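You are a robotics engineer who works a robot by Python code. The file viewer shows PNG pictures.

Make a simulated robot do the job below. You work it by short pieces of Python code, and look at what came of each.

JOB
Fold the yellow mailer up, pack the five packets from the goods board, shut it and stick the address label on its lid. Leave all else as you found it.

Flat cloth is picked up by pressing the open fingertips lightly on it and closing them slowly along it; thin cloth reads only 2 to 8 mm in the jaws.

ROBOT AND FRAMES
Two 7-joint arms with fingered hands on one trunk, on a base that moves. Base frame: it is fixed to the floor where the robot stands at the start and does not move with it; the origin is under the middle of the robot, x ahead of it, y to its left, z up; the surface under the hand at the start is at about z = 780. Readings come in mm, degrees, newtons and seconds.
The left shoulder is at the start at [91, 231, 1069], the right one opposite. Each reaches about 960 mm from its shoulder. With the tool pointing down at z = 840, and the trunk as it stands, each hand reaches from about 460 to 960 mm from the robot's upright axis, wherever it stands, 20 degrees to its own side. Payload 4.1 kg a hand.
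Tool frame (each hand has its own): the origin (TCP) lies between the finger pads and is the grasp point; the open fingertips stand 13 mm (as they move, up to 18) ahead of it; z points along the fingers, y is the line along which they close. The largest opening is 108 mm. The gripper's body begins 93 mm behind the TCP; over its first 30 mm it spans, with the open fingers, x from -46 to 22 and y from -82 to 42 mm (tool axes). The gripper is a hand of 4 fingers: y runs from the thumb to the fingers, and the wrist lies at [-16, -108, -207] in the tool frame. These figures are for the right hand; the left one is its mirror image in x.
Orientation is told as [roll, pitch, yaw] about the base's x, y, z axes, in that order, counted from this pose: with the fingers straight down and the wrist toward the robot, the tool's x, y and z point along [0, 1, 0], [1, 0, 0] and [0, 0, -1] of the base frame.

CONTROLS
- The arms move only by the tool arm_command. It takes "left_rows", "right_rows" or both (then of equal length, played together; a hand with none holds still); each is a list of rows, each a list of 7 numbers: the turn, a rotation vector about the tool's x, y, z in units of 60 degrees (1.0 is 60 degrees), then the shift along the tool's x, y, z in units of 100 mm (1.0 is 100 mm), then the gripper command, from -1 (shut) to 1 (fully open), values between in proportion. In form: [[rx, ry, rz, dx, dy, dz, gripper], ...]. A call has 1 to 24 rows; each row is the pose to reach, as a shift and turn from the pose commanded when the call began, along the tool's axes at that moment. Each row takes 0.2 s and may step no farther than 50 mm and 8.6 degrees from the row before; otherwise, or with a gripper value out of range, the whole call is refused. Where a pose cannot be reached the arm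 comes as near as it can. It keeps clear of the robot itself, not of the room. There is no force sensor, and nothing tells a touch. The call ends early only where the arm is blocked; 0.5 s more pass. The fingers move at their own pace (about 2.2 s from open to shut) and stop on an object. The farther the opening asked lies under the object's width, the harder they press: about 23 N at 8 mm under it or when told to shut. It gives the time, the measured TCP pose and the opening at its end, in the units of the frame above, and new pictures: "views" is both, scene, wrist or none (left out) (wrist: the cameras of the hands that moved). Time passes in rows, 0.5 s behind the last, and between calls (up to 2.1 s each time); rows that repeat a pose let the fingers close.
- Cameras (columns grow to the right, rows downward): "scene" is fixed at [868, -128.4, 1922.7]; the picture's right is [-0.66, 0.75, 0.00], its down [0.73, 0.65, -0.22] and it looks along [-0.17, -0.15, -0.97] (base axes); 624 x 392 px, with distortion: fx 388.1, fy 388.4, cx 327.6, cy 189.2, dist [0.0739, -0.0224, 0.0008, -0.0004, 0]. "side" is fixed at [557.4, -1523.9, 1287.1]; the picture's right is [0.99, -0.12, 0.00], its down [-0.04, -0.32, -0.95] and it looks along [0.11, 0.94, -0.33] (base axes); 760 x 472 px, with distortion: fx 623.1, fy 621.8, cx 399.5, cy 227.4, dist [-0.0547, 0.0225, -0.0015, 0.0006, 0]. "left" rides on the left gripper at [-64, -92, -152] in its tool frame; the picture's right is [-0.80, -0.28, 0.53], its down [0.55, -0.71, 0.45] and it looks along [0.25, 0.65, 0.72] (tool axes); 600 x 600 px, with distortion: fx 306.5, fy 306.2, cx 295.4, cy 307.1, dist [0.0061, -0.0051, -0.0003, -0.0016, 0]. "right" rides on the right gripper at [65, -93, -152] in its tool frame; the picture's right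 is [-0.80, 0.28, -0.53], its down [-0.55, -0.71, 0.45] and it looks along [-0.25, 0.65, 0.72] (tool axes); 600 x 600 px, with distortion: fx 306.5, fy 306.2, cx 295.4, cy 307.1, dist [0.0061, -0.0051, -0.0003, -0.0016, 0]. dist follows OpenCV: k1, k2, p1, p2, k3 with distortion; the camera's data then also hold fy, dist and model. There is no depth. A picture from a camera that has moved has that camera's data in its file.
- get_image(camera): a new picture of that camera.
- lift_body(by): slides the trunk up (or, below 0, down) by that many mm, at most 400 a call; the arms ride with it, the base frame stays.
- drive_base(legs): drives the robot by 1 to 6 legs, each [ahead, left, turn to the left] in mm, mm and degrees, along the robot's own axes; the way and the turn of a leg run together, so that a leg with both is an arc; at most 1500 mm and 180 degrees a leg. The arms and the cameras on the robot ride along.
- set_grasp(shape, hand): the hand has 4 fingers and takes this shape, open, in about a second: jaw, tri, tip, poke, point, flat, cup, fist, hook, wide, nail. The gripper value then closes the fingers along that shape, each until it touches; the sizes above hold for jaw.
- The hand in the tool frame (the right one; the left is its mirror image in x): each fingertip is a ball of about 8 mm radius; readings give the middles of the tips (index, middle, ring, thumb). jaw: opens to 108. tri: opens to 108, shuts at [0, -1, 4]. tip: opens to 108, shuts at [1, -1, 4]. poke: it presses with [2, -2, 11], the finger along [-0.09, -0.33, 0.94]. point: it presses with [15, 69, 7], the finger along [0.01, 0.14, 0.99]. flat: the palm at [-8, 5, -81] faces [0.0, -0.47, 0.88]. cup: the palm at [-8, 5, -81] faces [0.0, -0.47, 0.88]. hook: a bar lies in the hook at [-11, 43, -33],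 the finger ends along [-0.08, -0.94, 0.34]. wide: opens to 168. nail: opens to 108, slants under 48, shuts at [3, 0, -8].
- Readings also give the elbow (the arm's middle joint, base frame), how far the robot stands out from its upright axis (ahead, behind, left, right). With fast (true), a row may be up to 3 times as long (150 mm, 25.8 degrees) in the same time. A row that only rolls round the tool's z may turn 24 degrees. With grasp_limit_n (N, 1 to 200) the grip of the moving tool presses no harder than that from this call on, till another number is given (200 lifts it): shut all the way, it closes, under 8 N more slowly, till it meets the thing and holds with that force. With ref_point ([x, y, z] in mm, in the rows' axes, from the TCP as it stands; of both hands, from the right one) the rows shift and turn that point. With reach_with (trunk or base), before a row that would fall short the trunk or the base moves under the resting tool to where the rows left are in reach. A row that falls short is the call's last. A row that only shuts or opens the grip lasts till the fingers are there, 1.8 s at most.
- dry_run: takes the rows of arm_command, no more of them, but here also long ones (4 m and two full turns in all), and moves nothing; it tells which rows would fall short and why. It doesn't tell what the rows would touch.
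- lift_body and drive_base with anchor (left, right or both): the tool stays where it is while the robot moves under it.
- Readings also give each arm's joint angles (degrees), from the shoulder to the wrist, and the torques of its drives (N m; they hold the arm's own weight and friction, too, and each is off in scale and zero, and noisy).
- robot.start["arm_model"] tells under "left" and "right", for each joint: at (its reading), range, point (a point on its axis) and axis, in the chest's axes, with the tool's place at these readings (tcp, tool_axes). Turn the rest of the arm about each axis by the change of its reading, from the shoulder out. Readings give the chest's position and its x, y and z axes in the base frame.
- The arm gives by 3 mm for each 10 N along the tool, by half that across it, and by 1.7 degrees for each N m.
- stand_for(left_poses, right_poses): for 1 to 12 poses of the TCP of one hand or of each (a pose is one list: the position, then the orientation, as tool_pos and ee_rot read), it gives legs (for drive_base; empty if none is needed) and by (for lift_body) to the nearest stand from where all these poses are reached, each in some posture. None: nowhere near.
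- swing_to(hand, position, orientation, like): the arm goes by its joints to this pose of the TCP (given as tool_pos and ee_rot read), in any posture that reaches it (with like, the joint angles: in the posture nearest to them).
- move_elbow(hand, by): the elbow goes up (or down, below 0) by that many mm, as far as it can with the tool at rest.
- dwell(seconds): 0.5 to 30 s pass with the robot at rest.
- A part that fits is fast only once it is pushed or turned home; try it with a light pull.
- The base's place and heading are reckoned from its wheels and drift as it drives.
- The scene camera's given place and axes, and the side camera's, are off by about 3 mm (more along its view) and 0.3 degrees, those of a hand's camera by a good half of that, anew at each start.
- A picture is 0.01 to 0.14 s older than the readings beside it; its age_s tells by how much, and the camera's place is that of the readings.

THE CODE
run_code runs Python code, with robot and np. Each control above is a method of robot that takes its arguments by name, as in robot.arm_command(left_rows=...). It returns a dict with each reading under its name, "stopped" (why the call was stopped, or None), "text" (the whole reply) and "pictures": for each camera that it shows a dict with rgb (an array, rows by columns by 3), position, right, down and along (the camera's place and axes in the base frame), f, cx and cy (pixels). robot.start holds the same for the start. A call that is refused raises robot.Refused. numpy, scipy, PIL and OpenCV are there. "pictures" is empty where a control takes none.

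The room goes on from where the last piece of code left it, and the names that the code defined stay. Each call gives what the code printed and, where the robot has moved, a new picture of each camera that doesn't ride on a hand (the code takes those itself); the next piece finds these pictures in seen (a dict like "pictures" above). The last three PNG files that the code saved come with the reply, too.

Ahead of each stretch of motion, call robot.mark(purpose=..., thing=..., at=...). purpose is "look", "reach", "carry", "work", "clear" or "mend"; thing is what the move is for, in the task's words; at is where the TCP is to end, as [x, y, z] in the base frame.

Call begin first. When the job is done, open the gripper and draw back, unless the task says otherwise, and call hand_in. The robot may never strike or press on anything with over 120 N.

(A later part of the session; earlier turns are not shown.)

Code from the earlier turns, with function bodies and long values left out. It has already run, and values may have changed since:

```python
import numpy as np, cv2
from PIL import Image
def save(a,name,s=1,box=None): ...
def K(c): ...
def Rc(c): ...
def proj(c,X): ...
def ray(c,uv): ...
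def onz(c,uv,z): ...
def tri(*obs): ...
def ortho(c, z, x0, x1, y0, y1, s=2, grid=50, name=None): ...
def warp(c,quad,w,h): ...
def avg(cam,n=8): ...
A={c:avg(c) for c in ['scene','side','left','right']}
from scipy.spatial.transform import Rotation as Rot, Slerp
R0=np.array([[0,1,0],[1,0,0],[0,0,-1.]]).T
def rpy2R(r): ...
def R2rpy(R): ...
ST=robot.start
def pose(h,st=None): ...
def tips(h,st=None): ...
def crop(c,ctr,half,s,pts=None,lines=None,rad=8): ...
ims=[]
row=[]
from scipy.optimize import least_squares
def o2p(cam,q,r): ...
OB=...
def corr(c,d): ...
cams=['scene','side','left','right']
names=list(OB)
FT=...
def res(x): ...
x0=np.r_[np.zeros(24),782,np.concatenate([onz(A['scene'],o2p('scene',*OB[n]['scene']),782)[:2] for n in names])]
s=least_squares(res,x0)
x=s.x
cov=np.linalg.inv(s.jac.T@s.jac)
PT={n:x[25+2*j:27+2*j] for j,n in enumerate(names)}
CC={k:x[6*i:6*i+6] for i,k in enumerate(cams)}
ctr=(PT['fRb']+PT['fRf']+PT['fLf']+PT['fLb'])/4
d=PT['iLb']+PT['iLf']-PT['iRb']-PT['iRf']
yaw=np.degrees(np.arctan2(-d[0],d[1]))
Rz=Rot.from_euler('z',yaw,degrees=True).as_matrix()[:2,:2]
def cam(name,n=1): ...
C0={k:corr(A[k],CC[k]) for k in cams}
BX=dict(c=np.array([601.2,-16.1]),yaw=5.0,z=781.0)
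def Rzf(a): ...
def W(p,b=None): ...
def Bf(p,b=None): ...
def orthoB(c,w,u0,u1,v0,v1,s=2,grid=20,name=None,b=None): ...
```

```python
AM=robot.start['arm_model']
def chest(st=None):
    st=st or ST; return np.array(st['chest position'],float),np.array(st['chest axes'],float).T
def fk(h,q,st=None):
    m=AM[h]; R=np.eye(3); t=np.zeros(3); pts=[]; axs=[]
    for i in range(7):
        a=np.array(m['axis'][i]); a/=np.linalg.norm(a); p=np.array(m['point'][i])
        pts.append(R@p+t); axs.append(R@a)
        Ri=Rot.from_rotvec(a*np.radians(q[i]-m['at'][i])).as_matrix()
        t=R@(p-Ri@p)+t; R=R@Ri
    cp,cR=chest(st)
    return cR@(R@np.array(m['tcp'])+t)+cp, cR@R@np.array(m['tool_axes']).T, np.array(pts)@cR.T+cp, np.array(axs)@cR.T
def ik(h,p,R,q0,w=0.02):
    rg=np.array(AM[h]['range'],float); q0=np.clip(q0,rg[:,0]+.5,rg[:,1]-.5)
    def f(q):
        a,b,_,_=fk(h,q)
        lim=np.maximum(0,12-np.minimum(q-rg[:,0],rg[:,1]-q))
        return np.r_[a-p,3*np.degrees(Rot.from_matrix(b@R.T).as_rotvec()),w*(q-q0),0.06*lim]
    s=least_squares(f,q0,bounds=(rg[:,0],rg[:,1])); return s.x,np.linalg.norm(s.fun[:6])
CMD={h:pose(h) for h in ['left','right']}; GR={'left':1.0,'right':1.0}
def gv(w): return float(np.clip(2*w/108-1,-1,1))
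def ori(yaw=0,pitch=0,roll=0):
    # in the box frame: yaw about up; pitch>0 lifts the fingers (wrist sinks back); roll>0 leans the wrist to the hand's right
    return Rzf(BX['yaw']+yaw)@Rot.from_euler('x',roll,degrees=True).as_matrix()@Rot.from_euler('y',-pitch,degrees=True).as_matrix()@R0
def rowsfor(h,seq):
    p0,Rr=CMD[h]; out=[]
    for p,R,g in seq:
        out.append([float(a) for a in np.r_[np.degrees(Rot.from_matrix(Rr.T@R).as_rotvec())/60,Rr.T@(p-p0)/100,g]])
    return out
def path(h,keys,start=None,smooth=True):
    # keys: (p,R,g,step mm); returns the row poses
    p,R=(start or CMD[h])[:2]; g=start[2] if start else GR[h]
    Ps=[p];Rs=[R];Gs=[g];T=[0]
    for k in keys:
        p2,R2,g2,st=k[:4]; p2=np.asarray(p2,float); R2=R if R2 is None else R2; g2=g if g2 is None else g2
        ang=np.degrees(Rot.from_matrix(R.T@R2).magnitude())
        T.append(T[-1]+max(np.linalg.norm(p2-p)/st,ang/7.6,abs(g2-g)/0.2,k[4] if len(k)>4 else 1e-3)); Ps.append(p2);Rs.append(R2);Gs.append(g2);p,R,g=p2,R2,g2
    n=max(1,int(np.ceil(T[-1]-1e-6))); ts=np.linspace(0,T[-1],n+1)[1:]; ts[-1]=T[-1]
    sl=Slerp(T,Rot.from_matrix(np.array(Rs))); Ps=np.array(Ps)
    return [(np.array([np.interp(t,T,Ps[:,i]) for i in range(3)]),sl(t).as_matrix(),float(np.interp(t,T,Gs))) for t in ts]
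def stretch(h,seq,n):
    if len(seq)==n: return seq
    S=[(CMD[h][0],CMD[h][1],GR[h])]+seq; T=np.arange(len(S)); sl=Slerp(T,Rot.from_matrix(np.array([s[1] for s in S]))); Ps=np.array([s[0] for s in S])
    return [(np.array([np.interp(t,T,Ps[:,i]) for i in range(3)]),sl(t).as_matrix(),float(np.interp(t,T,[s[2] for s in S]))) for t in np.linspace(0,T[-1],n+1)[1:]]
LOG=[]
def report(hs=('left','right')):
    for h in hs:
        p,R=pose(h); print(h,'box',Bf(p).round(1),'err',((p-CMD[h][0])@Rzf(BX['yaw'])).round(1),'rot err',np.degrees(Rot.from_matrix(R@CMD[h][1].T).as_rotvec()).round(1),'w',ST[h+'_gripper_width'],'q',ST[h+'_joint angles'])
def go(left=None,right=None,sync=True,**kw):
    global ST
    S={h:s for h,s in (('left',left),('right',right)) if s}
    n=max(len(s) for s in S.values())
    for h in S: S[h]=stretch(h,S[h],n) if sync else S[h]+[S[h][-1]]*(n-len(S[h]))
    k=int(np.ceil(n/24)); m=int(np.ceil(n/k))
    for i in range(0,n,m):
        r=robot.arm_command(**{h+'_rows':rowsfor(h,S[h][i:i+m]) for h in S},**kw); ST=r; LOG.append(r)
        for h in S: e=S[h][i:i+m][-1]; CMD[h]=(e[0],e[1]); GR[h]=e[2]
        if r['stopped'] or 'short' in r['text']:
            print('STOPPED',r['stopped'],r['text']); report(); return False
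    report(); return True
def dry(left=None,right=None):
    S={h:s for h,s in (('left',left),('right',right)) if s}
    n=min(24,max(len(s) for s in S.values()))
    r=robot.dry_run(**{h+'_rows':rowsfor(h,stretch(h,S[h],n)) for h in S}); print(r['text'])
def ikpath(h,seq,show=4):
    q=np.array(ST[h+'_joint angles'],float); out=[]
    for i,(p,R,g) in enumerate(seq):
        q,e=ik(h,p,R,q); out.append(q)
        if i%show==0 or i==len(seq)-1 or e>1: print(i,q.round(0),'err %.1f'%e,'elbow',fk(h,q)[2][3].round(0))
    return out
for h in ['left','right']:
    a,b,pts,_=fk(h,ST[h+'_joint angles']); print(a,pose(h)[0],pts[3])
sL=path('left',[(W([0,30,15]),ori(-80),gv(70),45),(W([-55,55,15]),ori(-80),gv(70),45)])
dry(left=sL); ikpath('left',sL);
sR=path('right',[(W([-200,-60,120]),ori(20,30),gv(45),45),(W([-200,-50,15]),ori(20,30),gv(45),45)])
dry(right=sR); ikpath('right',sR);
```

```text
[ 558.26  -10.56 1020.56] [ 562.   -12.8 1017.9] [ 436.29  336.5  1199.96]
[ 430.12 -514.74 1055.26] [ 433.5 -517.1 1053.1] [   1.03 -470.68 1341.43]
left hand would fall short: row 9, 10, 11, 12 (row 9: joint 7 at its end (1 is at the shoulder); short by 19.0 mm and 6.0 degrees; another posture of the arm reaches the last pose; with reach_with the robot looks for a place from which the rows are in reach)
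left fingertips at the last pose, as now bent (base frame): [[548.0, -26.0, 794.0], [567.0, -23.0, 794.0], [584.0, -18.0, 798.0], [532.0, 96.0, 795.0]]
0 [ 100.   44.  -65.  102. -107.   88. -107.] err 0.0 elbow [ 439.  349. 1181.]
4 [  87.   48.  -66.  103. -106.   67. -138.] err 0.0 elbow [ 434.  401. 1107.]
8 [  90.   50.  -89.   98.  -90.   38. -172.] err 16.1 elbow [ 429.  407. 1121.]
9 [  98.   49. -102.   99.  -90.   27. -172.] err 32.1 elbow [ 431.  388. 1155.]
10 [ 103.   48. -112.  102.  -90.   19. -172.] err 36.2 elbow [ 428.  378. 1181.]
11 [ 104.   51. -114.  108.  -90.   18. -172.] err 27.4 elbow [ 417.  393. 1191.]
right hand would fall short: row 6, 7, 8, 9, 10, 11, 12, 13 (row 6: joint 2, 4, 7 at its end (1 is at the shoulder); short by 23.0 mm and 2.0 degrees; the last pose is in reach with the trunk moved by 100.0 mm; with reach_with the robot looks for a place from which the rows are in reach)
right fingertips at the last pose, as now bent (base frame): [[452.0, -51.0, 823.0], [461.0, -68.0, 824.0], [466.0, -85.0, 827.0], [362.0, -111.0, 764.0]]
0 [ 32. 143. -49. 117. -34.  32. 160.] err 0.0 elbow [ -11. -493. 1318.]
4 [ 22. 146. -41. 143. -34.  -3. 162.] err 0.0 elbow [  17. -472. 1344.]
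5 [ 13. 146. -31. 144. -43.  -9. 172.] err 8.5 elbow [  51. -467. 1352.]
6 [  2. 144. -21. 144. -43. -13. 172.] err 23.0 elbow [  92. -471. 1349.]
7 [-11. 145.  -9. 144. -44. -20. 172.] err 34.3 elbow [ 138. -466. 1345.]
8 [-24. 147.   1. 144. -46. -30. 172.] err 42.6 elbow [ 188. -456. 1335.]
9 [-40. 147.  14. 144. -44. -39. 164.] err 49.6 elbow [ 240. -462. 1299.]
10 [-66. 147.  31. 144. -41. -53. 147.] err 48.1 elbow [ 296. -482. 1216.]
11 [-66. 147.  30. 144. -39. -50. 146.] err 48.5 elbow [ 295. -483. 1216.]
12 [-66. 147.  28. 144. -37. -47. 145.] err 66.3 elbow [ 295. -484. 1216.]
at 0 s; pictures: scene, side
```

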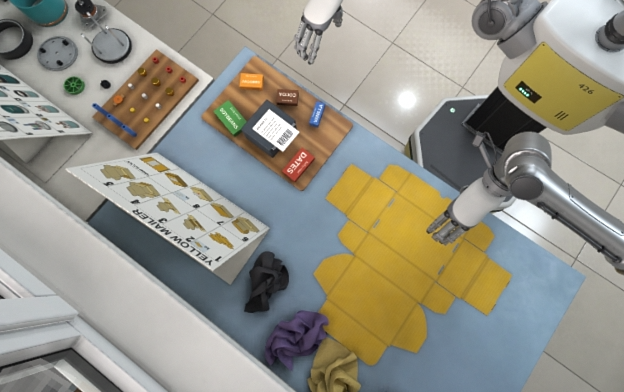

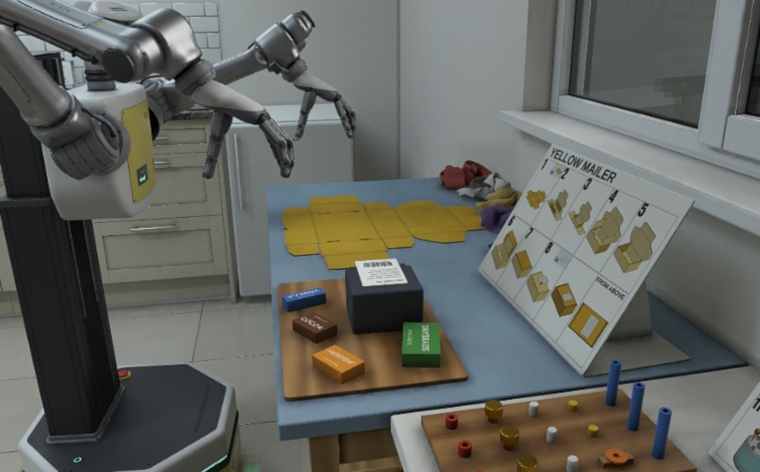

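```python
rng=np.random.default_rng(0)
def sols(h,p,R,n=40,dz=0,dx=0):
    rg=np.array(AM[h]['range'],float); out=[]
    p=p-np.array([-dx,0,dz])*[1,1,1]
    for i in range(n):
        q,e=ik(h,p,R,rng.uniform(rg[:,0],rg[:,1]),w=0.002)
        if e<1:
            m=np.minimum(q-rg[:,0],rg[:,1]-q).min(); el=fk(h,q)[2][3]
            out.append((m,q,el+[0,0,dz]))
    return out
def near(h,p,R,q0,dz=0,dx=0):
    q=np.array(q0,float)
    q,e=ik(h,p-np.array([-dx,0,dz]),R,q); return q,e,fk(h,q)[2][3]+[0,0,dz]
import time; t=time.time()
for nm,p,R in [('hold',[-55,0,15],ori(75)),('front',[-180,-30,15],ori(10,10)),('ears',[-55,-140,40],ori(0)),('scoop',[-55,-240,12],ori(90))]:
    S=sols('right',W(p),R,30); print(nm,len(S))
    for sg in (1,-1):
        T=sorted([s for s in S if s[1][5]*sg>0],key=lambda s:s[2][2])
        for s in T[::max(1,len(T)//5)]: print('  ',s[1].round(0),'m %.0f'%s[0],s[2].round(0))
print(time.time()-t)
```

```text
hold 16
   [  40.   15.  -11.   98. -123.  103.  145.] m 12 [ 355. -294.  783.]
   [  41.   15.  -11.   98. -122.  103.  145.] m 12 [ 355. -295.  784.]
   [  41.   15.  -11.   98. -122.  103.  145.] m 12 [ 356. -296.  784.]
   [  44.   25.  -23.   97. -112.   92.  151.] m 21 [ 372. -349.  821.]
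   [  45.   25.  -23.   97. -112.   91.  151.] m 21 [ 373. -351.  823.]
   [ 100.   50. -116.  101.  -44.   21.  133.] m 31 [ 424. -396. 1166.]
   [ 110.   47. -133.  110.    3.    9.   92.] m 14 [ 420. -361. 1217.]
   [ 113.   46. -135.  114.   23.    6.   74.] m 12 [ 418. -352. 1229.]
   [ 116.   44. -133.  120.   76.    1.   25.] m 14 [ 415. -333. 1249.]
   [  39.   16.  -23.  118.   60. -103.  -13.] m 12 [ 348. -300.  778.]
   [  39.   16.  -23.  118.   60. -103.  -13.] m 12 [ 348. -300.  778.]
   [ 41.  22. -27. 119.  64. -96. -10.] m 19 [ 358. -334.  798.]
   [ 42.  23. -28. 119.  65. -95.  -9.] m 20 [ 360. -340.  803.]
   [ 46.  31. -35. 119.  69. -86.  -5.] m 25 [ 372. -379.  838.]
   [ 125.   33. -136.  103. -152.  -16.  -94.] m 11 [ 409. -249. 1286.]
   [ 125.   33. -136.  103. -152.  -16.  -94.] m 11 [ 408. -248. 1286.]
front 8
   [ 118.   32. -116.  144. -144.   74.  -41.] m 0 [ 427. -250. 1255.]
   [ 118.   32. -116.  144. -144.   74.  -41.] m 0 [ 427. -250. 1255.]
   [ 118.   32. -116.  144. -144.   74.  -41.] m 0 [ 427. -250. 1255.]
   [ 118.   32. -116.  144. -144.   74.  -41.] m 0 [ 427. -250. 1255.]
   [ 118.   32. -116.  144. -144.   74.  -41.] m 0 [ 427. -250. 1255.]
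   [   5.  -20.  -35.  144.  -29. -109.   -3.] m 0 [122. -90. 693.]
   [   5.  -20.  -35.  144.  -29. -109.   -3.] m 0 [122. -90. 693.]
   [   5.  -20.  -35.  144.  -29. -109.   -3.] m 0 [122. -90. 693.]
ears 18
   [  45.   47.  -26.  121. -136.   99. -132.] m 16 [ 345. -470.  890.]
   [  63.   61.  -53.  120. -126.   82. -115.] m 24 [ 359. -505. 1018.]
   [  70.   64.  -63.  120. -124.   77. -111.] m 24 [ 362. -505. 1055.]
   [  89.   66.  -87.  120. -121.   65. -101.] m 24 [ 368. -487. 1141.]
   [ 115.   59. -119.  119. -120.   47.  -86.] m 25 [ 372. -421. 1250.]
   [ 120.   56. -126.  119. -121.   42.  -81.] m 21 [ 372. -396. 1273.]
   [ 126.   49. -135.  119. -123.   35.  -73.] m 12 [ 370. -351. 1305.]
   [  36.  -23.    8.  124.  -25. -115.  -15.] m 0 [280. -70. 764.]
   [  41.   43.  -40.  135.   34. -104.   64.] m 9 [ 333. -455.  855.]
   [  41.   44.  -40.  135.   34. -104.   64.] m 9 [ 334. -456.  856.]
   [  41.   44.  -40.  135.   35. -103.   64.] m 9 [ 334. -457.  857.]
   [ 115.   60. -135.  136.   32.  -48.  120.] m 8 [ 365. -434. 1245.]
   [ 115.   60. -135.  136.   32.  -48.  120.] m 8 [ 365. -434. 1246.]
scoop 14
   [ 37.  43. -10.  84. -94. 103. 112.] m 12 [ 316. -469.  850.]
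   [ 42.  56. -30.  84. -78.  87. 111.] m 28 [ 310. -518.  916.]
   [ 64.  71. -74.  88. -52.  64. 101.] m 51 [ 315. -545. 1045.]
   [109.  -5. 135. 109.  90. 103.   5.] m 12 [ 441.  -85. 1127.]
   [109.  -5. 135. 109.  90. 103.   5.] m 12 [ 441.  -85. 1127.]
   [109.  -5. 135. 109.  90. 103.   5.] m 12 [ 441.  -85. 1128.]
   [  35.   44.   -9.  108.   92. -103.  -45.] m 12 [ 306. -473.  843.]
   [  35.   44.   -9.  108.   92. -103.  -45.] m 12 [ 306. -474.  844.]
   [ 36.  49. -14. 108.  95. -97. -45.] m 18 [ 303. -495.  867.]
   [ 38.  54. -20. 108.  99. -91. -46.] m 24 [ 301. -514.  895.]
   [ 68.  74. -69. 108. 122. -60. -57.] m 36 [ 311. -548. 1073.]
   [ 82.  75. -88. 107. 130. -53. -64.] m 34 [ 321. -535. 1122.]
   [ 83.  75. -90. 106. 131. -52. -65.] m 33 [ 322. -533. 1127.]
   [ 90.  74. -98. 106. 136. -49. -68.] m 28 [ 328. -523. 1149.]
13.487786054611206
at 0 s; pictures: none, as the robot has not moved
```

```python
def best(h,p,R,dz,dx):
    rg=np.array(AM[h]['range'],float); b=None
    for q0 in ([70,65,-70,115,80,-65,20],[60,60,-60,100,120,-65,-50],[70,60,-70,120,40,-70,80]):
        q,e=ik(h,p+np.array([dx,0,-dz]),R,np.array(q0,float),w=0.01)
        m=np.minimum(q-rg[:,0],rg[:,1]-q).min()-10*e
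        if q[5]<0 and (b is None or m>b[0]): b=(m,q)
    return b
KP=[('hold',W([-40,0,15]),ori(75)),('front',W([-190,-30,15]),ori(15,10)),('ears',W([-40,-140,40]),ori(0)),('scoop',W([-40,-240,12]),ori(90)),('top',W([-40,-30,170]),ori(90)),
    ('tuck',W([300,-30,12]),ori(20,10)),('lidup',W([0,-20,300]),ori(20,40)),('pk1',np.array([520,-690,810.]),ori(0)),('pk2',np.array([680,-660,810.]),ori(0)),('pk3',np.array([680,-400,810.]),ori(90)),('lab',np.array([660,-470,865.]),ori(0,60))]
for dx,dz in [(0,0),(0,100),(100,0),(100,100),(160,50),(100,200)]:
    print('back',dx,'up',dz)
    for nm,p,R in KP:
        b=best('right',p,R,dz,dx); print('   ',nm,None if b is None else ('%.0f'%b[0],b[1].round(0)))
```

```text
back 0 up 0
    hold ('26', array([ 63.,  47., -60., 118.,  79., -60.,  -0.]))
    front ('-88', array([   4.,  -23.,  -34.,  144.,  -28., -110.,  -10.]))
    ears ('11', array([  43.,   44.,  -41.,  133.,   35., -101.,   64.]))
    scoop ('39', array([ 61.,  70., -58., 105., 117., -66., -55.]))
    top ('33', array([ 83.,  55., -58., 111., 114., -66., -22.]))
    tuck ('43', array([ 80.,  20., -75.,  46.,  67., -38.,  26.]))
    lidup ('9', array([ 56.,  25., -27., 135.,  18., -94.,  43.]))
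    pk1 ('40', array([ 48., 107., -71.,  94., 116., -30., -14.]))
    pk2 ('65', array([ 54.,  82., -58.,  70.,  99., -47.,  -8.]))
    pk3 ('27', array([ 66.,  62., -55.,  63., 120., -88., -81.]))
    lab ('36', array([  1.,  44.,   1., 108.,   2., -10.,  43.]))
back 0 up 100
    hold ('32', array([ 53.,  42., -62., 112.,  70., -57.,  -6.]))
    front ('3', array([ -1.,  10., -46., 141., -15., -90.,  23.]))
    ears ('18', array([ 30.,  37., -42., 126.,  20., -94.,  56.]))
    scoop ('44', array([ 54.,  65., -62., 100., 111., -60., -60.]))
    top ('31', array([ 63.,  46., -47., 113.,  96., -73., -22.]))
    tuck ('25', array([ 77.,  10., -80.,  27.,  78., -28.,  14.]))
    lidup ('9', array([ 39.,  15., -28., 135.,   5., -86.,  30.]))
    pk1 ('49', array([ 23.,  98., -52.,  90., 108., -24., -12.]))
    pk2 ('62', array([ 46.,  75., -57.,  64.,  98., -39., -11.]))
    pk3 ('32', array([ 61.,  56., -56.,  57., 118., -83., -88.]))
    lab ('38', array([ -1.,  32.,   5., 106.,  42.,  -8.,  -8.]))
back 100 up 0
    hold ('49', array([ 66.,  39., -55.,  95.,  86., -65., -17.]))
    front ('6', array([  28.,   20.,  -40.,  138.,    9., -103.,   40.]))
    ears ('29', array([ 64.,  55., -65., 115.,  46., -76.,  71.]))
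    scoop ('40', array([ 68.,  57., -59.,  78., 117., -75., -65.]))
    top ('41', array([ 86.,  46., -60.,  86., 116., -73., -37.]))
    tuck ('-556', array([ 85.,   9., -95.,  21.,  90., -19.,  18.]))
    lidup ('26', array([ 59.,  28., -27., 118.,  21., -78.,  39.]))
    pk1 ('59', array([ 37.,  88., -41.,  76.,  99., -48., -10.]))
    pk2 ('-48', array([ 70.,  55., -47.,  21.,  91., -57., -32.]))
    pk3 ('-211', array([ 77.,  39., -35.,  21.,  91., -97., -98.]))
    lab ('53', array([16., 43., -6., 91.,  4., -7., 40.]))
back 100 up 100
    hold ('54', array([ 61.,  36., -62.,  90.,  83., -56., -22.]))
    front ('14', array([ 16.,  21., -44., 130.,  -0., -86.,  37.]))
    ears ('34', array([ 54.,  49., -66., 110.,  34., -72.,  70.]))
    scoop ('45', array([ 61.,  52., -61.,  73., 114., -70., -71.]))
    top ('48', array([ 78.,  44., -63.,  88., 110., -67., -40.]))
    tuck ('-729', array([  80.,    6., -127.,   21.,   89.,   -5.,   46.]))
    lidup ('26', array([ 45.,  18., -25., 118.,  11., -72.,  29.]))
    pk1 ('68', array([ 29.,  79., -37.,  72.,  93., -43., -13.]))
    pk2 ('-129', array([ 61.,  51., -44.,  21.,  91., -48., -34.]))
    pk3 ('-280', array([  69.,   36.,  -35.,   21.,   91.,  -89., -102.]))
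    lab ('55', array([ 14.,  34.,  -1.,  89.,  45.,  -5., -10.]))
back 160 up 50
    hold ('58', array([ 74.,  35., -69.,  76., 100., -54., -32.]))
    front ('18', array([ 30.,  26., -43., 126.,  11., -88.,  43.]))
    ears ('44', array([ 63.,  48., -67., 100.,  43., -69.,  66.]))
    scoop ('35', array([ 70.,  43., -59.,  52., 114., -80., -78.]))
    top ('39', array([ 85.,  37., -61.,  68., 114., -76., -49.]))
    tuck ('-1128', array([  84.,    6., -140.,   19.,   89.,   -1.,   59.]))
    lidup ('37', array([ 55.,  23., -26., 107.,  19., -67.,  32.]))
    pk1 ('57', array([ 49.,  76., -53.,  59., 101., -47., -18.]))
    pk2 ('-391', array([ 67.,  51., -52.,  21.,  91., -43., -28.]))
    pk3 ('-567', array([  74.,   37.,  -38.,   21.,   91.,  -83., -100.]))
    lab ('59', array([24., 36., -3., 81., 43., -7., -6.]))
back 100 up 200
    hold ('55', array([ 60.,  32., -72.,  81.,  86., -44., -29.]))
    front ('27', array([  4.,  13., -40., 117.,  -7., -69.,  26.]))
    ears ('44', array([ 45.,  43., -66., 100.,  24., -64.,  69.]))
    scoop ('48', array([ 57.,  44., -62.,  61., 112., -67., -81.]))
    top ('54', array([ 71.,  41., -67.,  86., 105., -61., -44.]))
    tuck ('-1041', array([  73.,    3., -134.,   16.,   88.,   -0.,   50.]))
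    lidup ('30', array([ 56.,  47., -67., 114.,  -5., -50.,  82.]))
    pk1 ('59', array([ 33.,  72., -49.,  61., 101., -33., -23.]))
    pk2 ('-305', array([ 54.,  47., -44.,  21.,  91., -36., -35.]))
    pk3 ('-424', array([  63.,   33.,  -37.,   21.,   91.,  -78., -106.]))
    lab ('-197', array([ 34.,  59., -66.,  59., -90., -43., 172.]))
at 0 s; pictures: none, as the robot has not moved
```

```python
def upd(r,hs=('left','right')):
    global ST; ST=r; LOG.append(r)
    for h in hs: CMD[h]=pose(h)
def mark(purpose,thing,at): robot.mark(purpose=purpose,thing=thing,at=[float(a) for a in at])
def swing(h,p,R,like):
    global ST
    q,e=ik(h,p,R,np.array(like,float)); print('like',q.round(0),e)
    r=robot.swing_to(hand=h,position=[float(a) for a in p],orientation=[float(a) for a in R2rpy(R)],like=[float(a) for a in q]); ST=r; LOG.append(r); CMD[h]=(np.array(p,float),R)
    print(r['stopped']); report()
pL=W([5,40,115]); RL=ori(-75)
mark('reach','yellow mailer',pL)
upd(robot.lift_body(by=130)); print(ST['text'])
swing('left',pL,RL,[62,45,-62,105,85,-58,-10])
print(ST['text'])
```

```text
time: 2.1
left_tool_pos: [563.9, -13.0, 1146.9]
left_ee_rot: [0.1, 0.2, 0.0]
left_gripper_width: 107.3
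left_shape: jaw
left_fingertips: [[-8.6, 61.4, 4.4], [10.0, 62.1, 5.0], [27.2, 62.6, 0.1], [7.3, -61.2, 2.2]]
left_joint angles: [103.0, 42.6, -65.1, 101.2, -105.5, 93.9, -100.8]
left_joint torques: [22.37, 6.42, 8.65, -4.71, 0.49, -0.57, -0.54]
left_elbow: [440.2, 337.1, 1329.1]
right_tool_pos: [433.8, -518.0, 1182.4]
right_ee_rot: [0.1, 0.2, 0.0]
right_gripper_width: 107.9
right_shape: jaw
right_fingertips: [[9.2, 61.3, 3.8], [-10.5, 62.0, 3.9], [-29.0, 61.6, 0.2], [-7.1, -61.2, 1.4]]
right_joint angles: [25.2, 146.8, -48.5, 111.5, -22.8, 34.3, 149.7]
right_joint torques: [4.77, 14.84, 7.62, -5.36, 1.26, -0.56, -0.04]
right_elbow: [1.8, -471.4, 1471.2]
trunk travel left (down, up): [-680.0, 260.0]
robot x, y, heading: [-5.4, -2.1, -0.1]
stands out: [645.0, 289.0, 397.0, 647.0]
chest position: [2.8, -1.8, 1173.1]
chest axes: [[1.0, 0.0, -0.0033], [0.0, 1.0, 0.0017], [0.0033, -0.0017, 1.0]]
like [ 61.  44. -61. 112.  71. -58.   6.] 0.007320116859473266
None
left box [  5.5  39.4 116. ] err [ 0.5 -0.6  1. ] rot err [-0.1  0.1 -0.1] w 107.7 q [60.9, 44.6, -61.1, 112.5, 70.7, -58.4, 6.5]
right box [-210.9 -485.   401.9] err [-0.4  0.4  0.5] rot err [ 0.  -0.1  0. ] w 107.9 q [25.3, 146.8, -48.6, 111.5, -22.8, 34.2, 149.7]
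time: 7.0
left_tool_pos: [603.2, 23.6, 897.0]
left_ee_rot: [-0.1, -0.1, -70.1]
left_gripper_width: 107.7
left_shape: jaw
left_fingertips: [[-8.6, 61.4, 4.4], [10.0, 62.1, 5.0], [27.2, 62.6, 0.1], [7.3, -61.2, 2.2]]
left_joint angles: [60.9, 44.6, -61.1, 112.5, 70.7, -58.4, 6.5]
left_joint torques: [22.28, 6.16, 9.49, 1.65, -0.55, 0.32, -0.52]
left_elbow: [405.7, 427.9, 1077.4]
right_tool_pos: [433.4, -517.6, 1182.9]
right_ee_rot: [0.1, 0.1, 0.0]
right_gripper_width: 107.9
right_shape: jaw
right_fingertips: [[9.2, 61.3, 3.8], [-10.5, 62.0, 3.9], [-29.0, 61.6, 0.2], [-7.1, -61.2, 1.4]]
right_joint angles: [25.3, 146.8, -48.6, 111.5, -22.8, 34.2, 149.7]
right_joint torques: [4.35, 14.62, 7.44, -5.14, 1.2, -0.62, -0.02]
right_elbow: [1.8, -471.4, 1471.2]
trunk travel left (down, up): [-680.0, 260.0]
robot x, y, heading: [-5.4, -2.1, -0.1]
stands out: [665.0, 289.0, 497.0, 646.0]
chest position: [2.6, -1.2, 1173.6]
chest axes: [[1.0, 0.0, -0.003], [0.0, 1.0, 0.0011], [0.003, -0.0011, 1.0]]
at 7 s; pictures: scene, side
```

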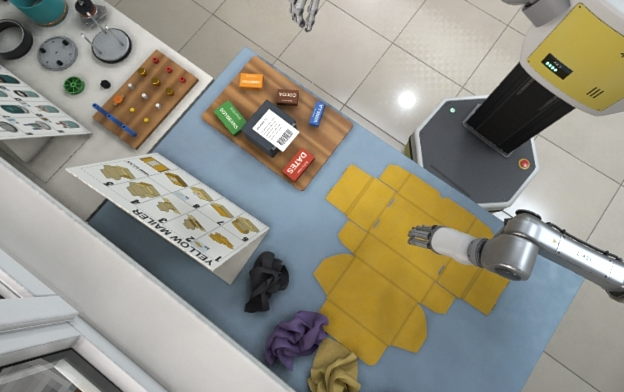

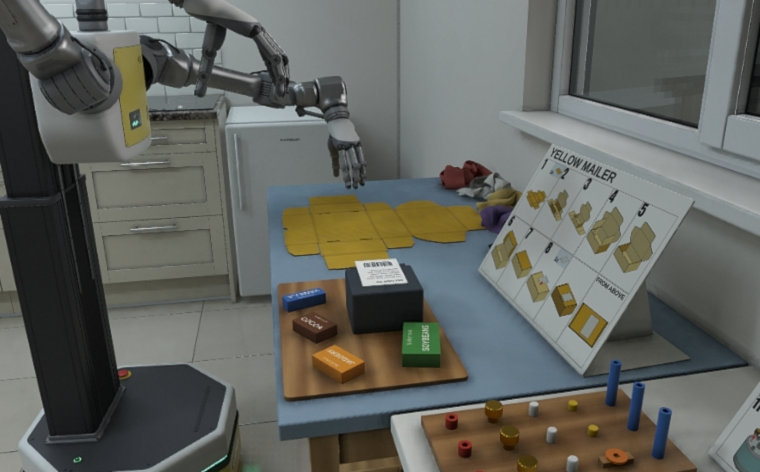

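```python
c1=cam('left',3); orthoB(c1,2.3,-200,380,-300,200,2.4,name='a.png')
mark('reach','yellow mailer',W([5,40,12]))
go(left=path('left',[(W([5,40,35]),RL,gv(70),25),(W([5,40,19]),RL,gv(70),8)]))
print(ST['left_fingertips'],ST['left_joint torques'])
c2=cam('left',3); orthoB(c2,2.3,-200,200,-300,200,3,name='b.png')
t0=np.array(ST['left_joint torques'])
go(left=path('left',[(W([5,40,12]),RL,gv(70),3)]))
print(ST['left_fingertips'],ST['left_joint torques'])
```

```text
left box [ 3.9 38.4 19.4] err [-1.1 -1.6  0.4] rot err [-0.1  0.1 -0.1] w 69.0 q [53.6, 40.5, -65.3, 106.4, 63.3, -52.3, 2.5]
right box [-210.8 -484.9  401.9] err [-0.3  0.5  0.5] rot err [ 0.  -0.1  0. ] w 107.9 q [25.3, 146.8, -48.6, 111.5, -22.8, 34.2, 149.7]
[[-8.2, 42.7, 4.1], [10.3, 43.1, 3.8], [27.1, 44.0, -0.4], [4.1, -42.1, 3.3]] [21.61, 6.03, 9.04, 2.59, -0.68, 0.35, -0.52]
left box [ 4.6 39.6 14. ] err [-0.4 -0.4  2. ] rot err [-0.2 -0.2 -0.2] w 69.3 q [53.1, 40.4, -65.4, 105.9, 63.0, -51.6, 1.9]
right box [-211.3 -484.9  402.1] err [-0.8  0.5  0.7] rot err [ 0.  -0.1  0. ] w 107.9 q [25.3, 146.8, -48.6, 111.5, -22.8, 34.2, 149.7]
[[-8.4, 42.6, 3.9], [10.3, 43.1, 3.8], [27.1, 44.0, -0.4], [4.3, -43.0, 3.4]] [18.98, 5.58, 6.8, 1.47, -0.31, -0.21, -0.58]
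at 9 s; pictures: scene, side, a.png, b.png
```

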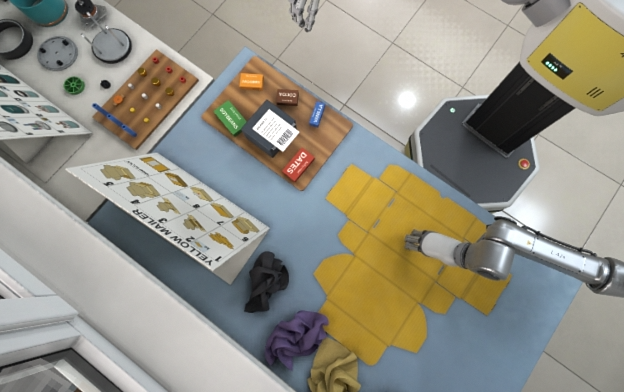

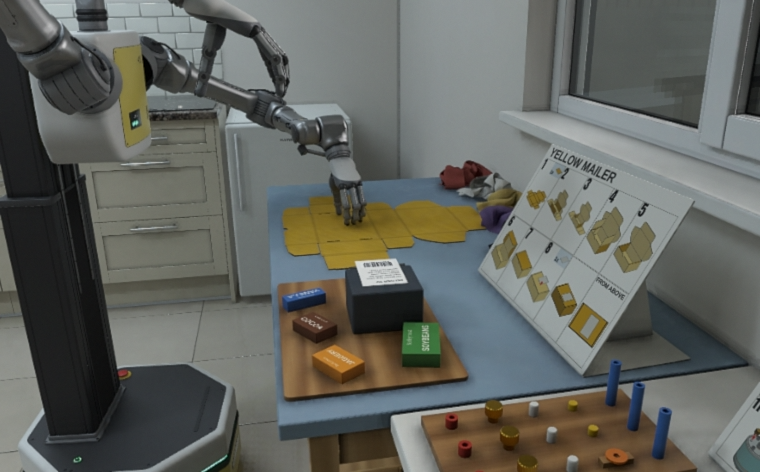

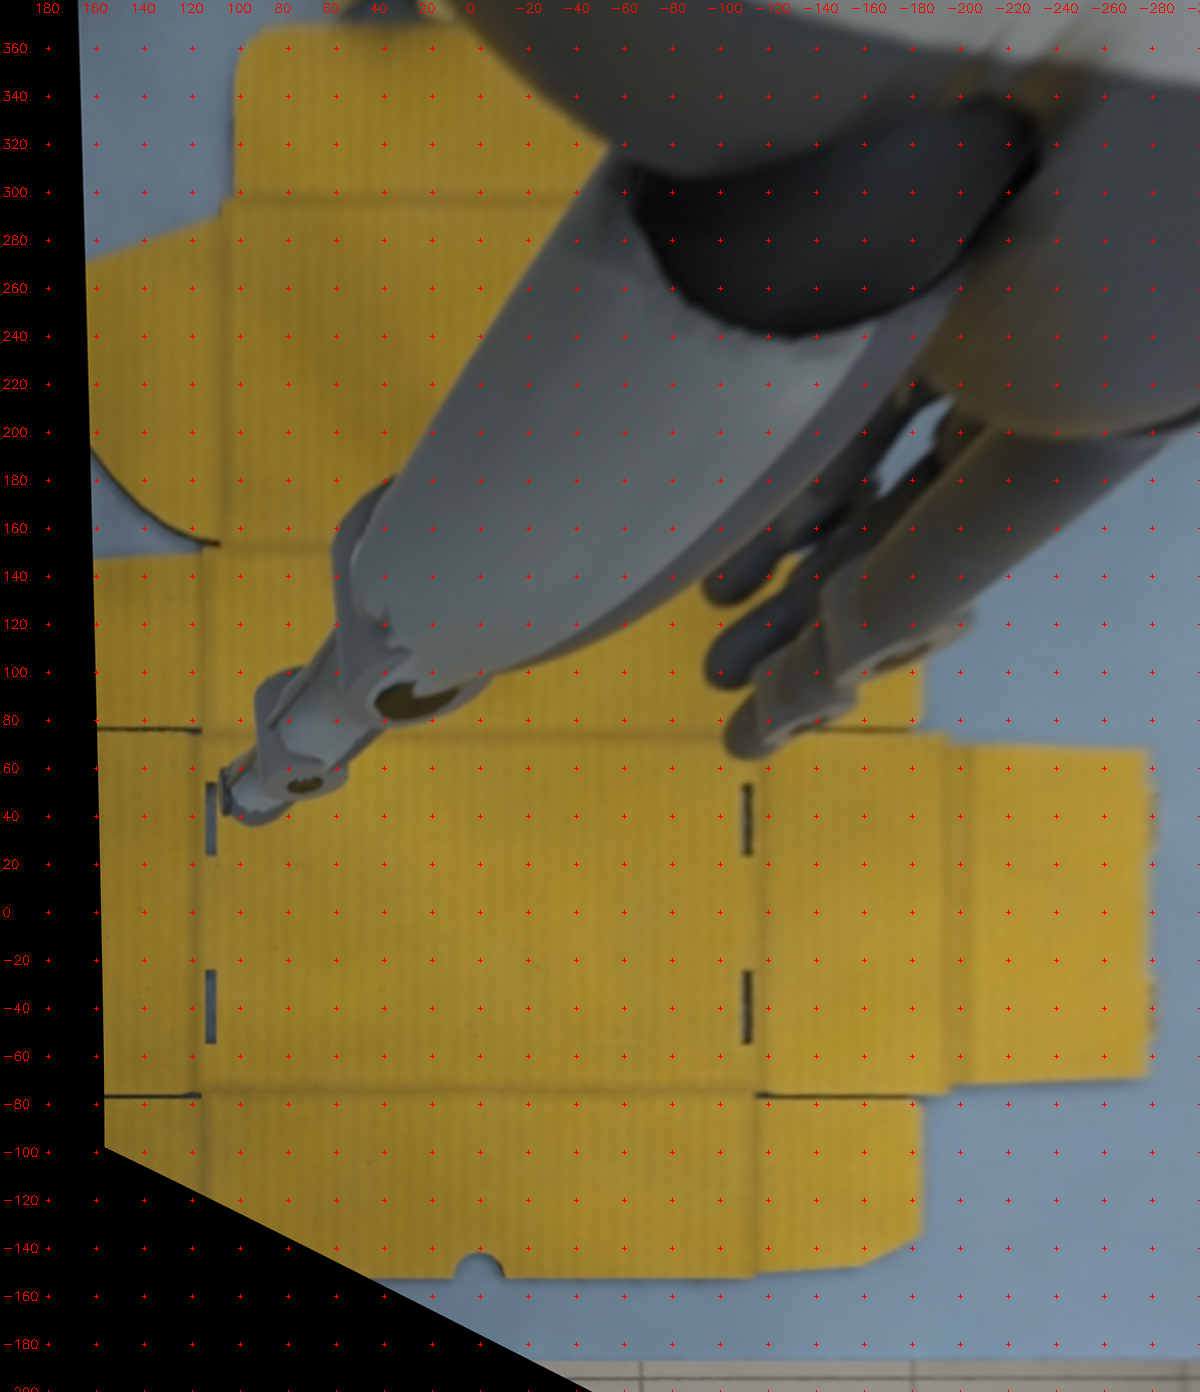

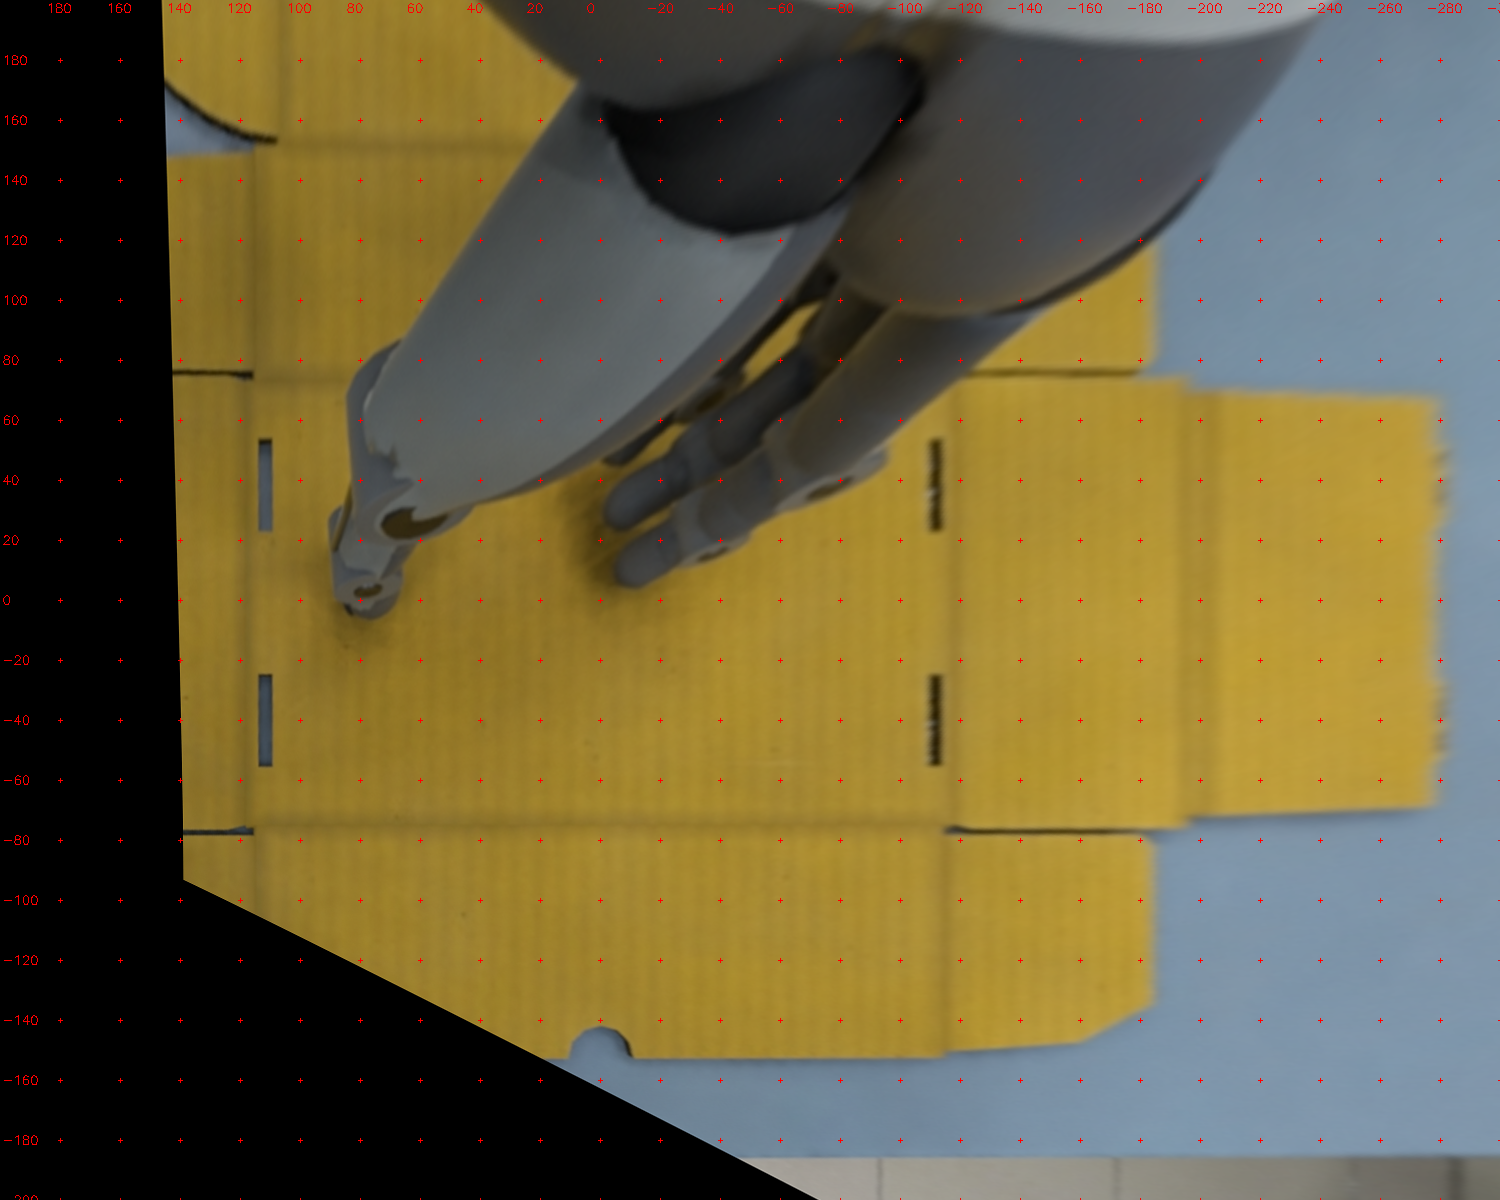

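```python
mark('work','yellow mailer',W([-45,58,12]))
go(left=path('left',[(W([-45,58,12]),RL,None,10)]))
print(ST['left_fingertips'],ST['left_joint torques'])
c2=cam('left',3); orthoB(c2,2.3,-240,160,-300,200,3,name='b.png')
orthoB(cam('scene',3),2.3,-240,420,-400,400,1.6,grid=40,name='c.png');
```

```text
left box [-44.4  57.3  14.5] err [ 0.6 -0.7  2.5] rot err [-0.4 -0.5  0. ] w 69.4 q [48.3, 44.3, -65.3, 116.2, 56.2, -53.0, 8.1]
right box [-211.1 -484.9  401.9] err [-0.6  0.5  0.5] rot err [ 0.  -0.1  0. ] w 107.9 q [25.2, 146.7, -48.5, 111.5, -22.8, 34.2, 149.7]
[[-9.6, 42.5, 4.1], [8.6, 42.4, 3.8], [27.1, 44.0, -0.4], [4.3, -43.0, 3.4]] [17.14, 5.03, 5.03, 2.52, 0.25, -0.54, -0.53]
at 11 s; pictures: scene, side, b.png, c.png
```

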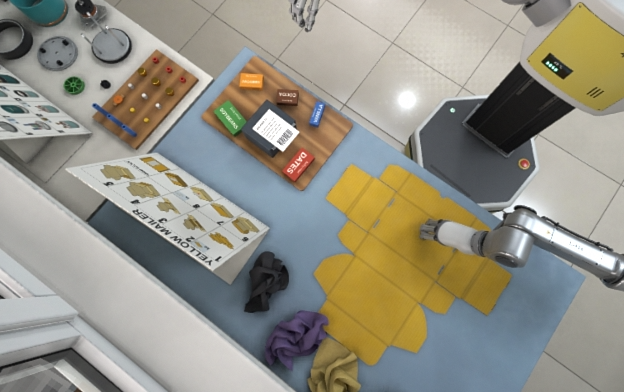

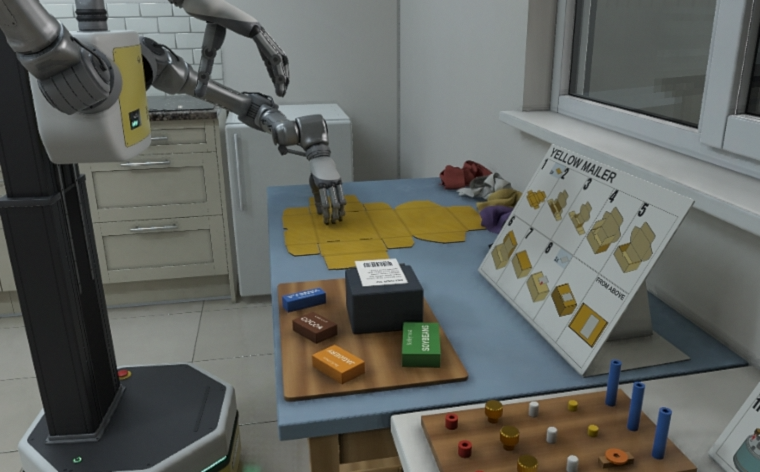

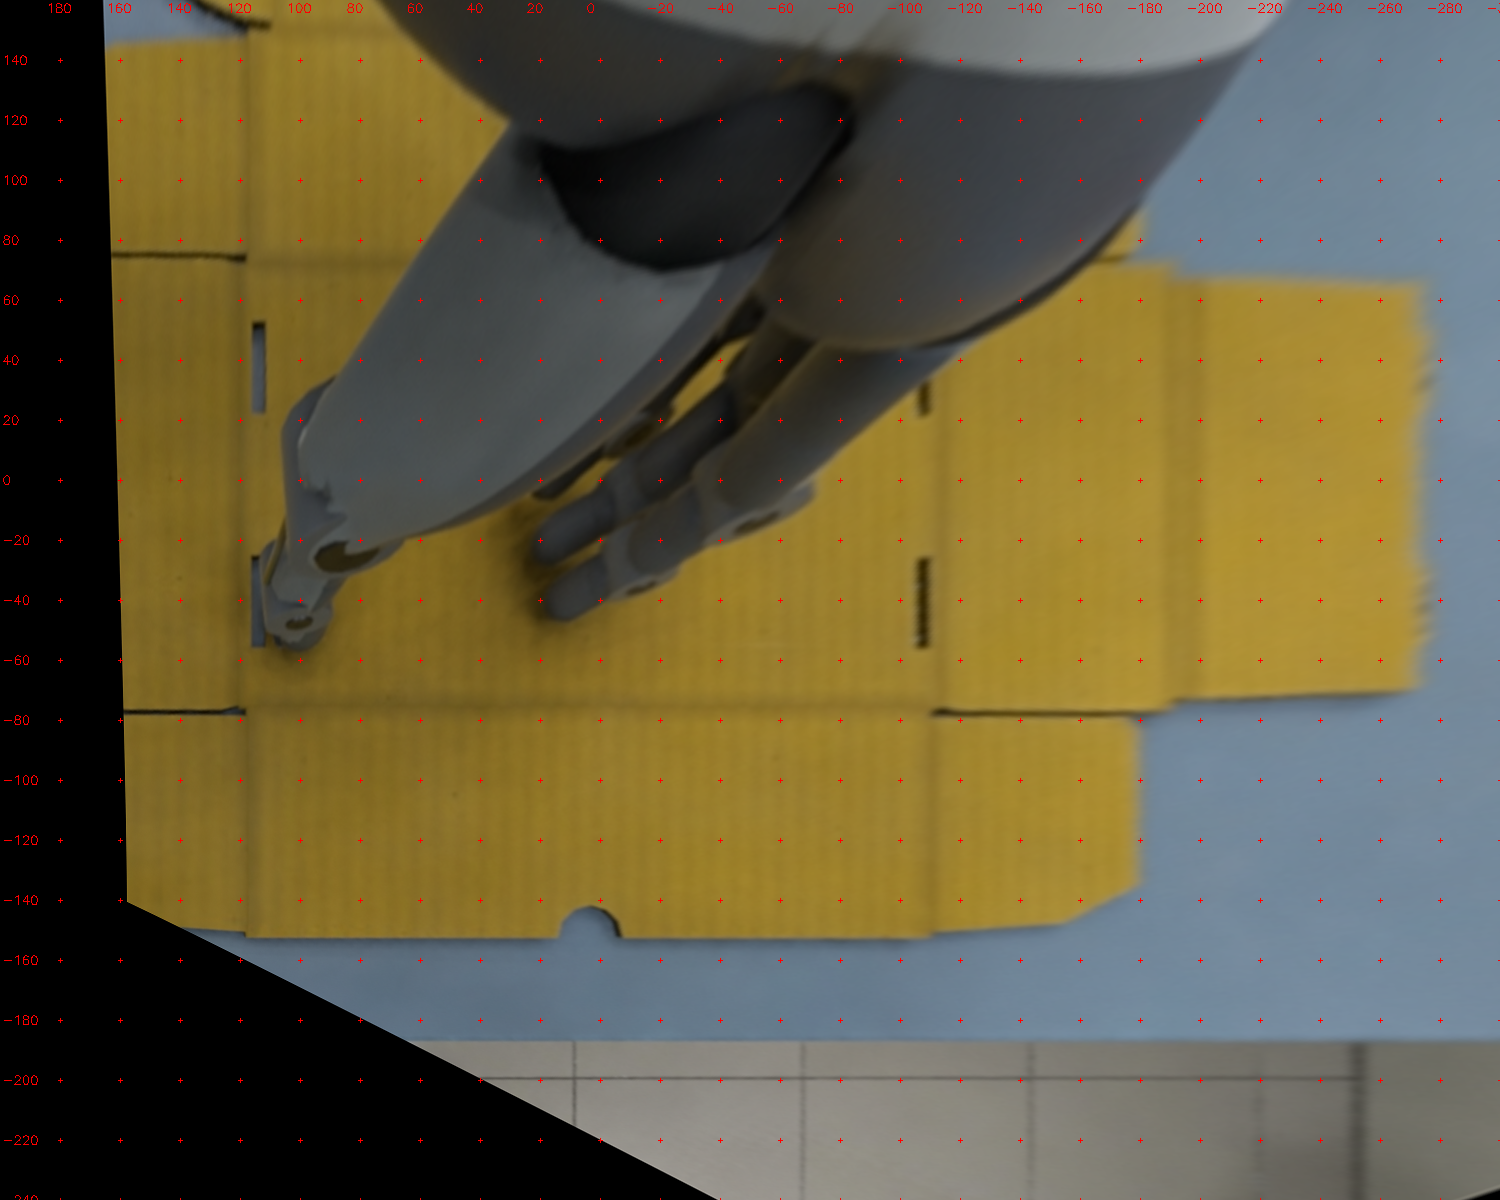

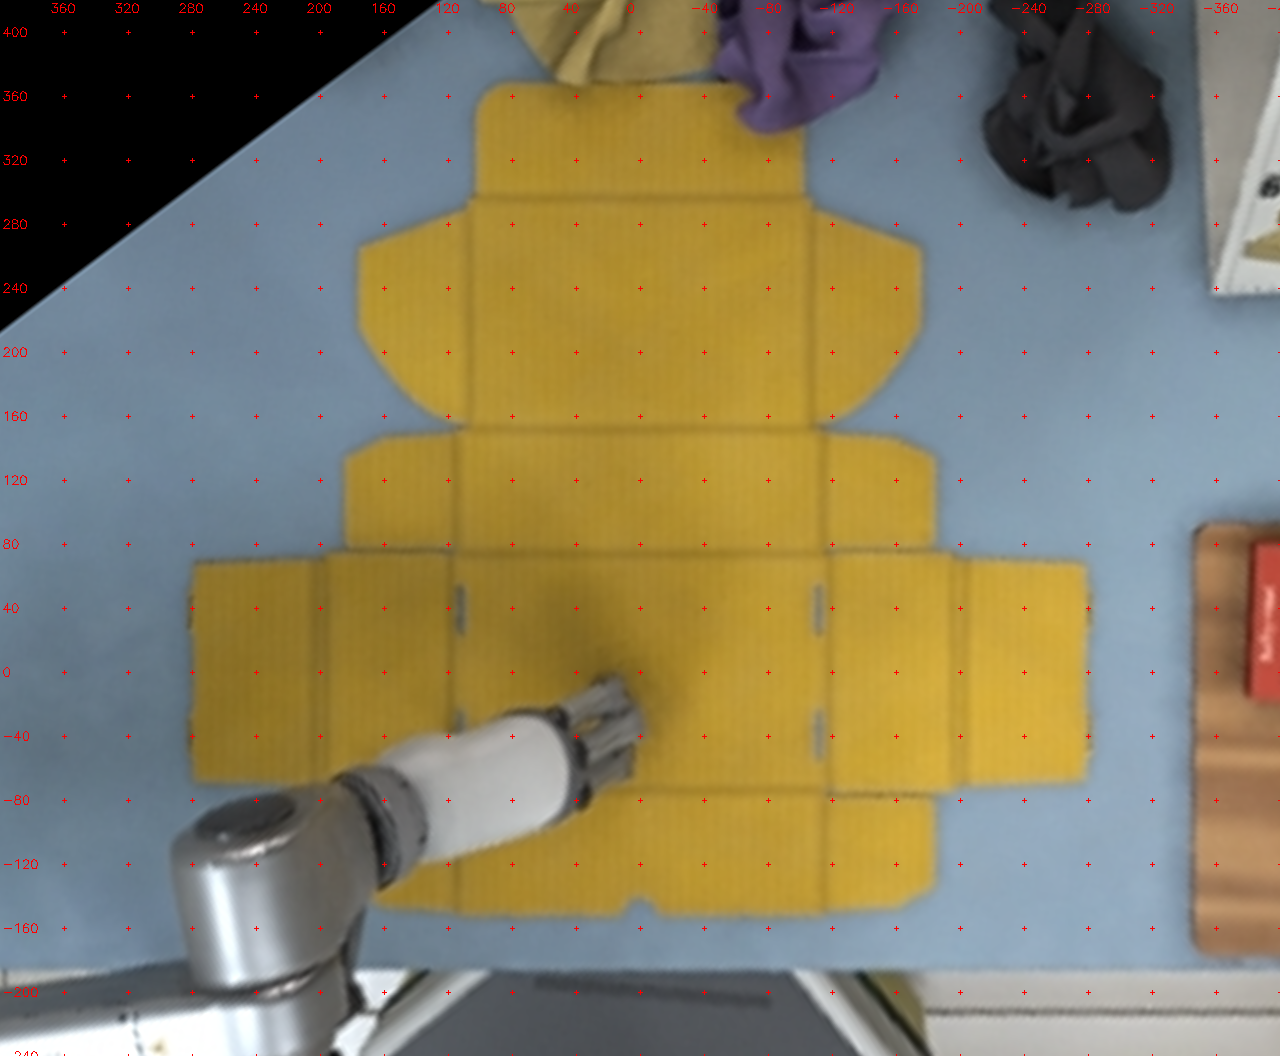

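```python
pR=W([-135,-95,110]); RR=ori(35)
mark('reach','yellow mailer front wall',pR)
upd(robot.set_grasp(shape='nail',hand='right'),()); print(ST['right_fingertips'],ST['right_gripper_width'])
for nm,p,R in [('pre',pR,RR),('low',W([-135,-75,10]),RR),('end',W([-30,-75,60]),RR)]:
    print(nm,ik('right',p,R,np.array([45,45,-62,125,40,-70,40.])))
swing('right',pR,RR,[45,45,-62,125,40,-70,40.])
save(cam('right')['rgb'],'r.png',1.5)
```

```text
[[-0.6, 57.2, 3.7], [-10.2, -2.2, -48.6], [-27.4, -8.4, -57.2], [-7.1, -61.2, 1.4]] 103.8
pre (array([ 38.97,  56.91, -55.02, 143.69,  38.54, -74.03,  47.48]), np.float64(0.011637327877753961))
low (array([ 30.67,  49.58, -62.53, 134.  ,  23.86, -67.69,  44.6 ]), np.float64(0.0064729455101179105))
end (array([ 44.26,  47.74, -58.55, 122.09,  40.07, -65.45,  39.19]), np.float64(0.0012511132160599927))
like [ 39.  57. -55. 144.  39. -74.  47.] 0.011637327877753961
None
left box [-45.3  57.8  14.8] err [-0.3 -0.2  2.8] rot err [-0.2 -0.2 -0.2] w 66.8 q [48.5, 44.3, -65.4, 116.2, 56.6, -53.3, 8.0]
right box [-134.2  -95.1  110.1] err [ 0.8 -0.1  0.1] rot err [ 0.   0.4 -0. ] w 103.8 q [36.8, 55.1, -52.0, 144.2, 38.9, -76.6, 45.8]
at 16 s; pictures: scene, side, r.png
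```

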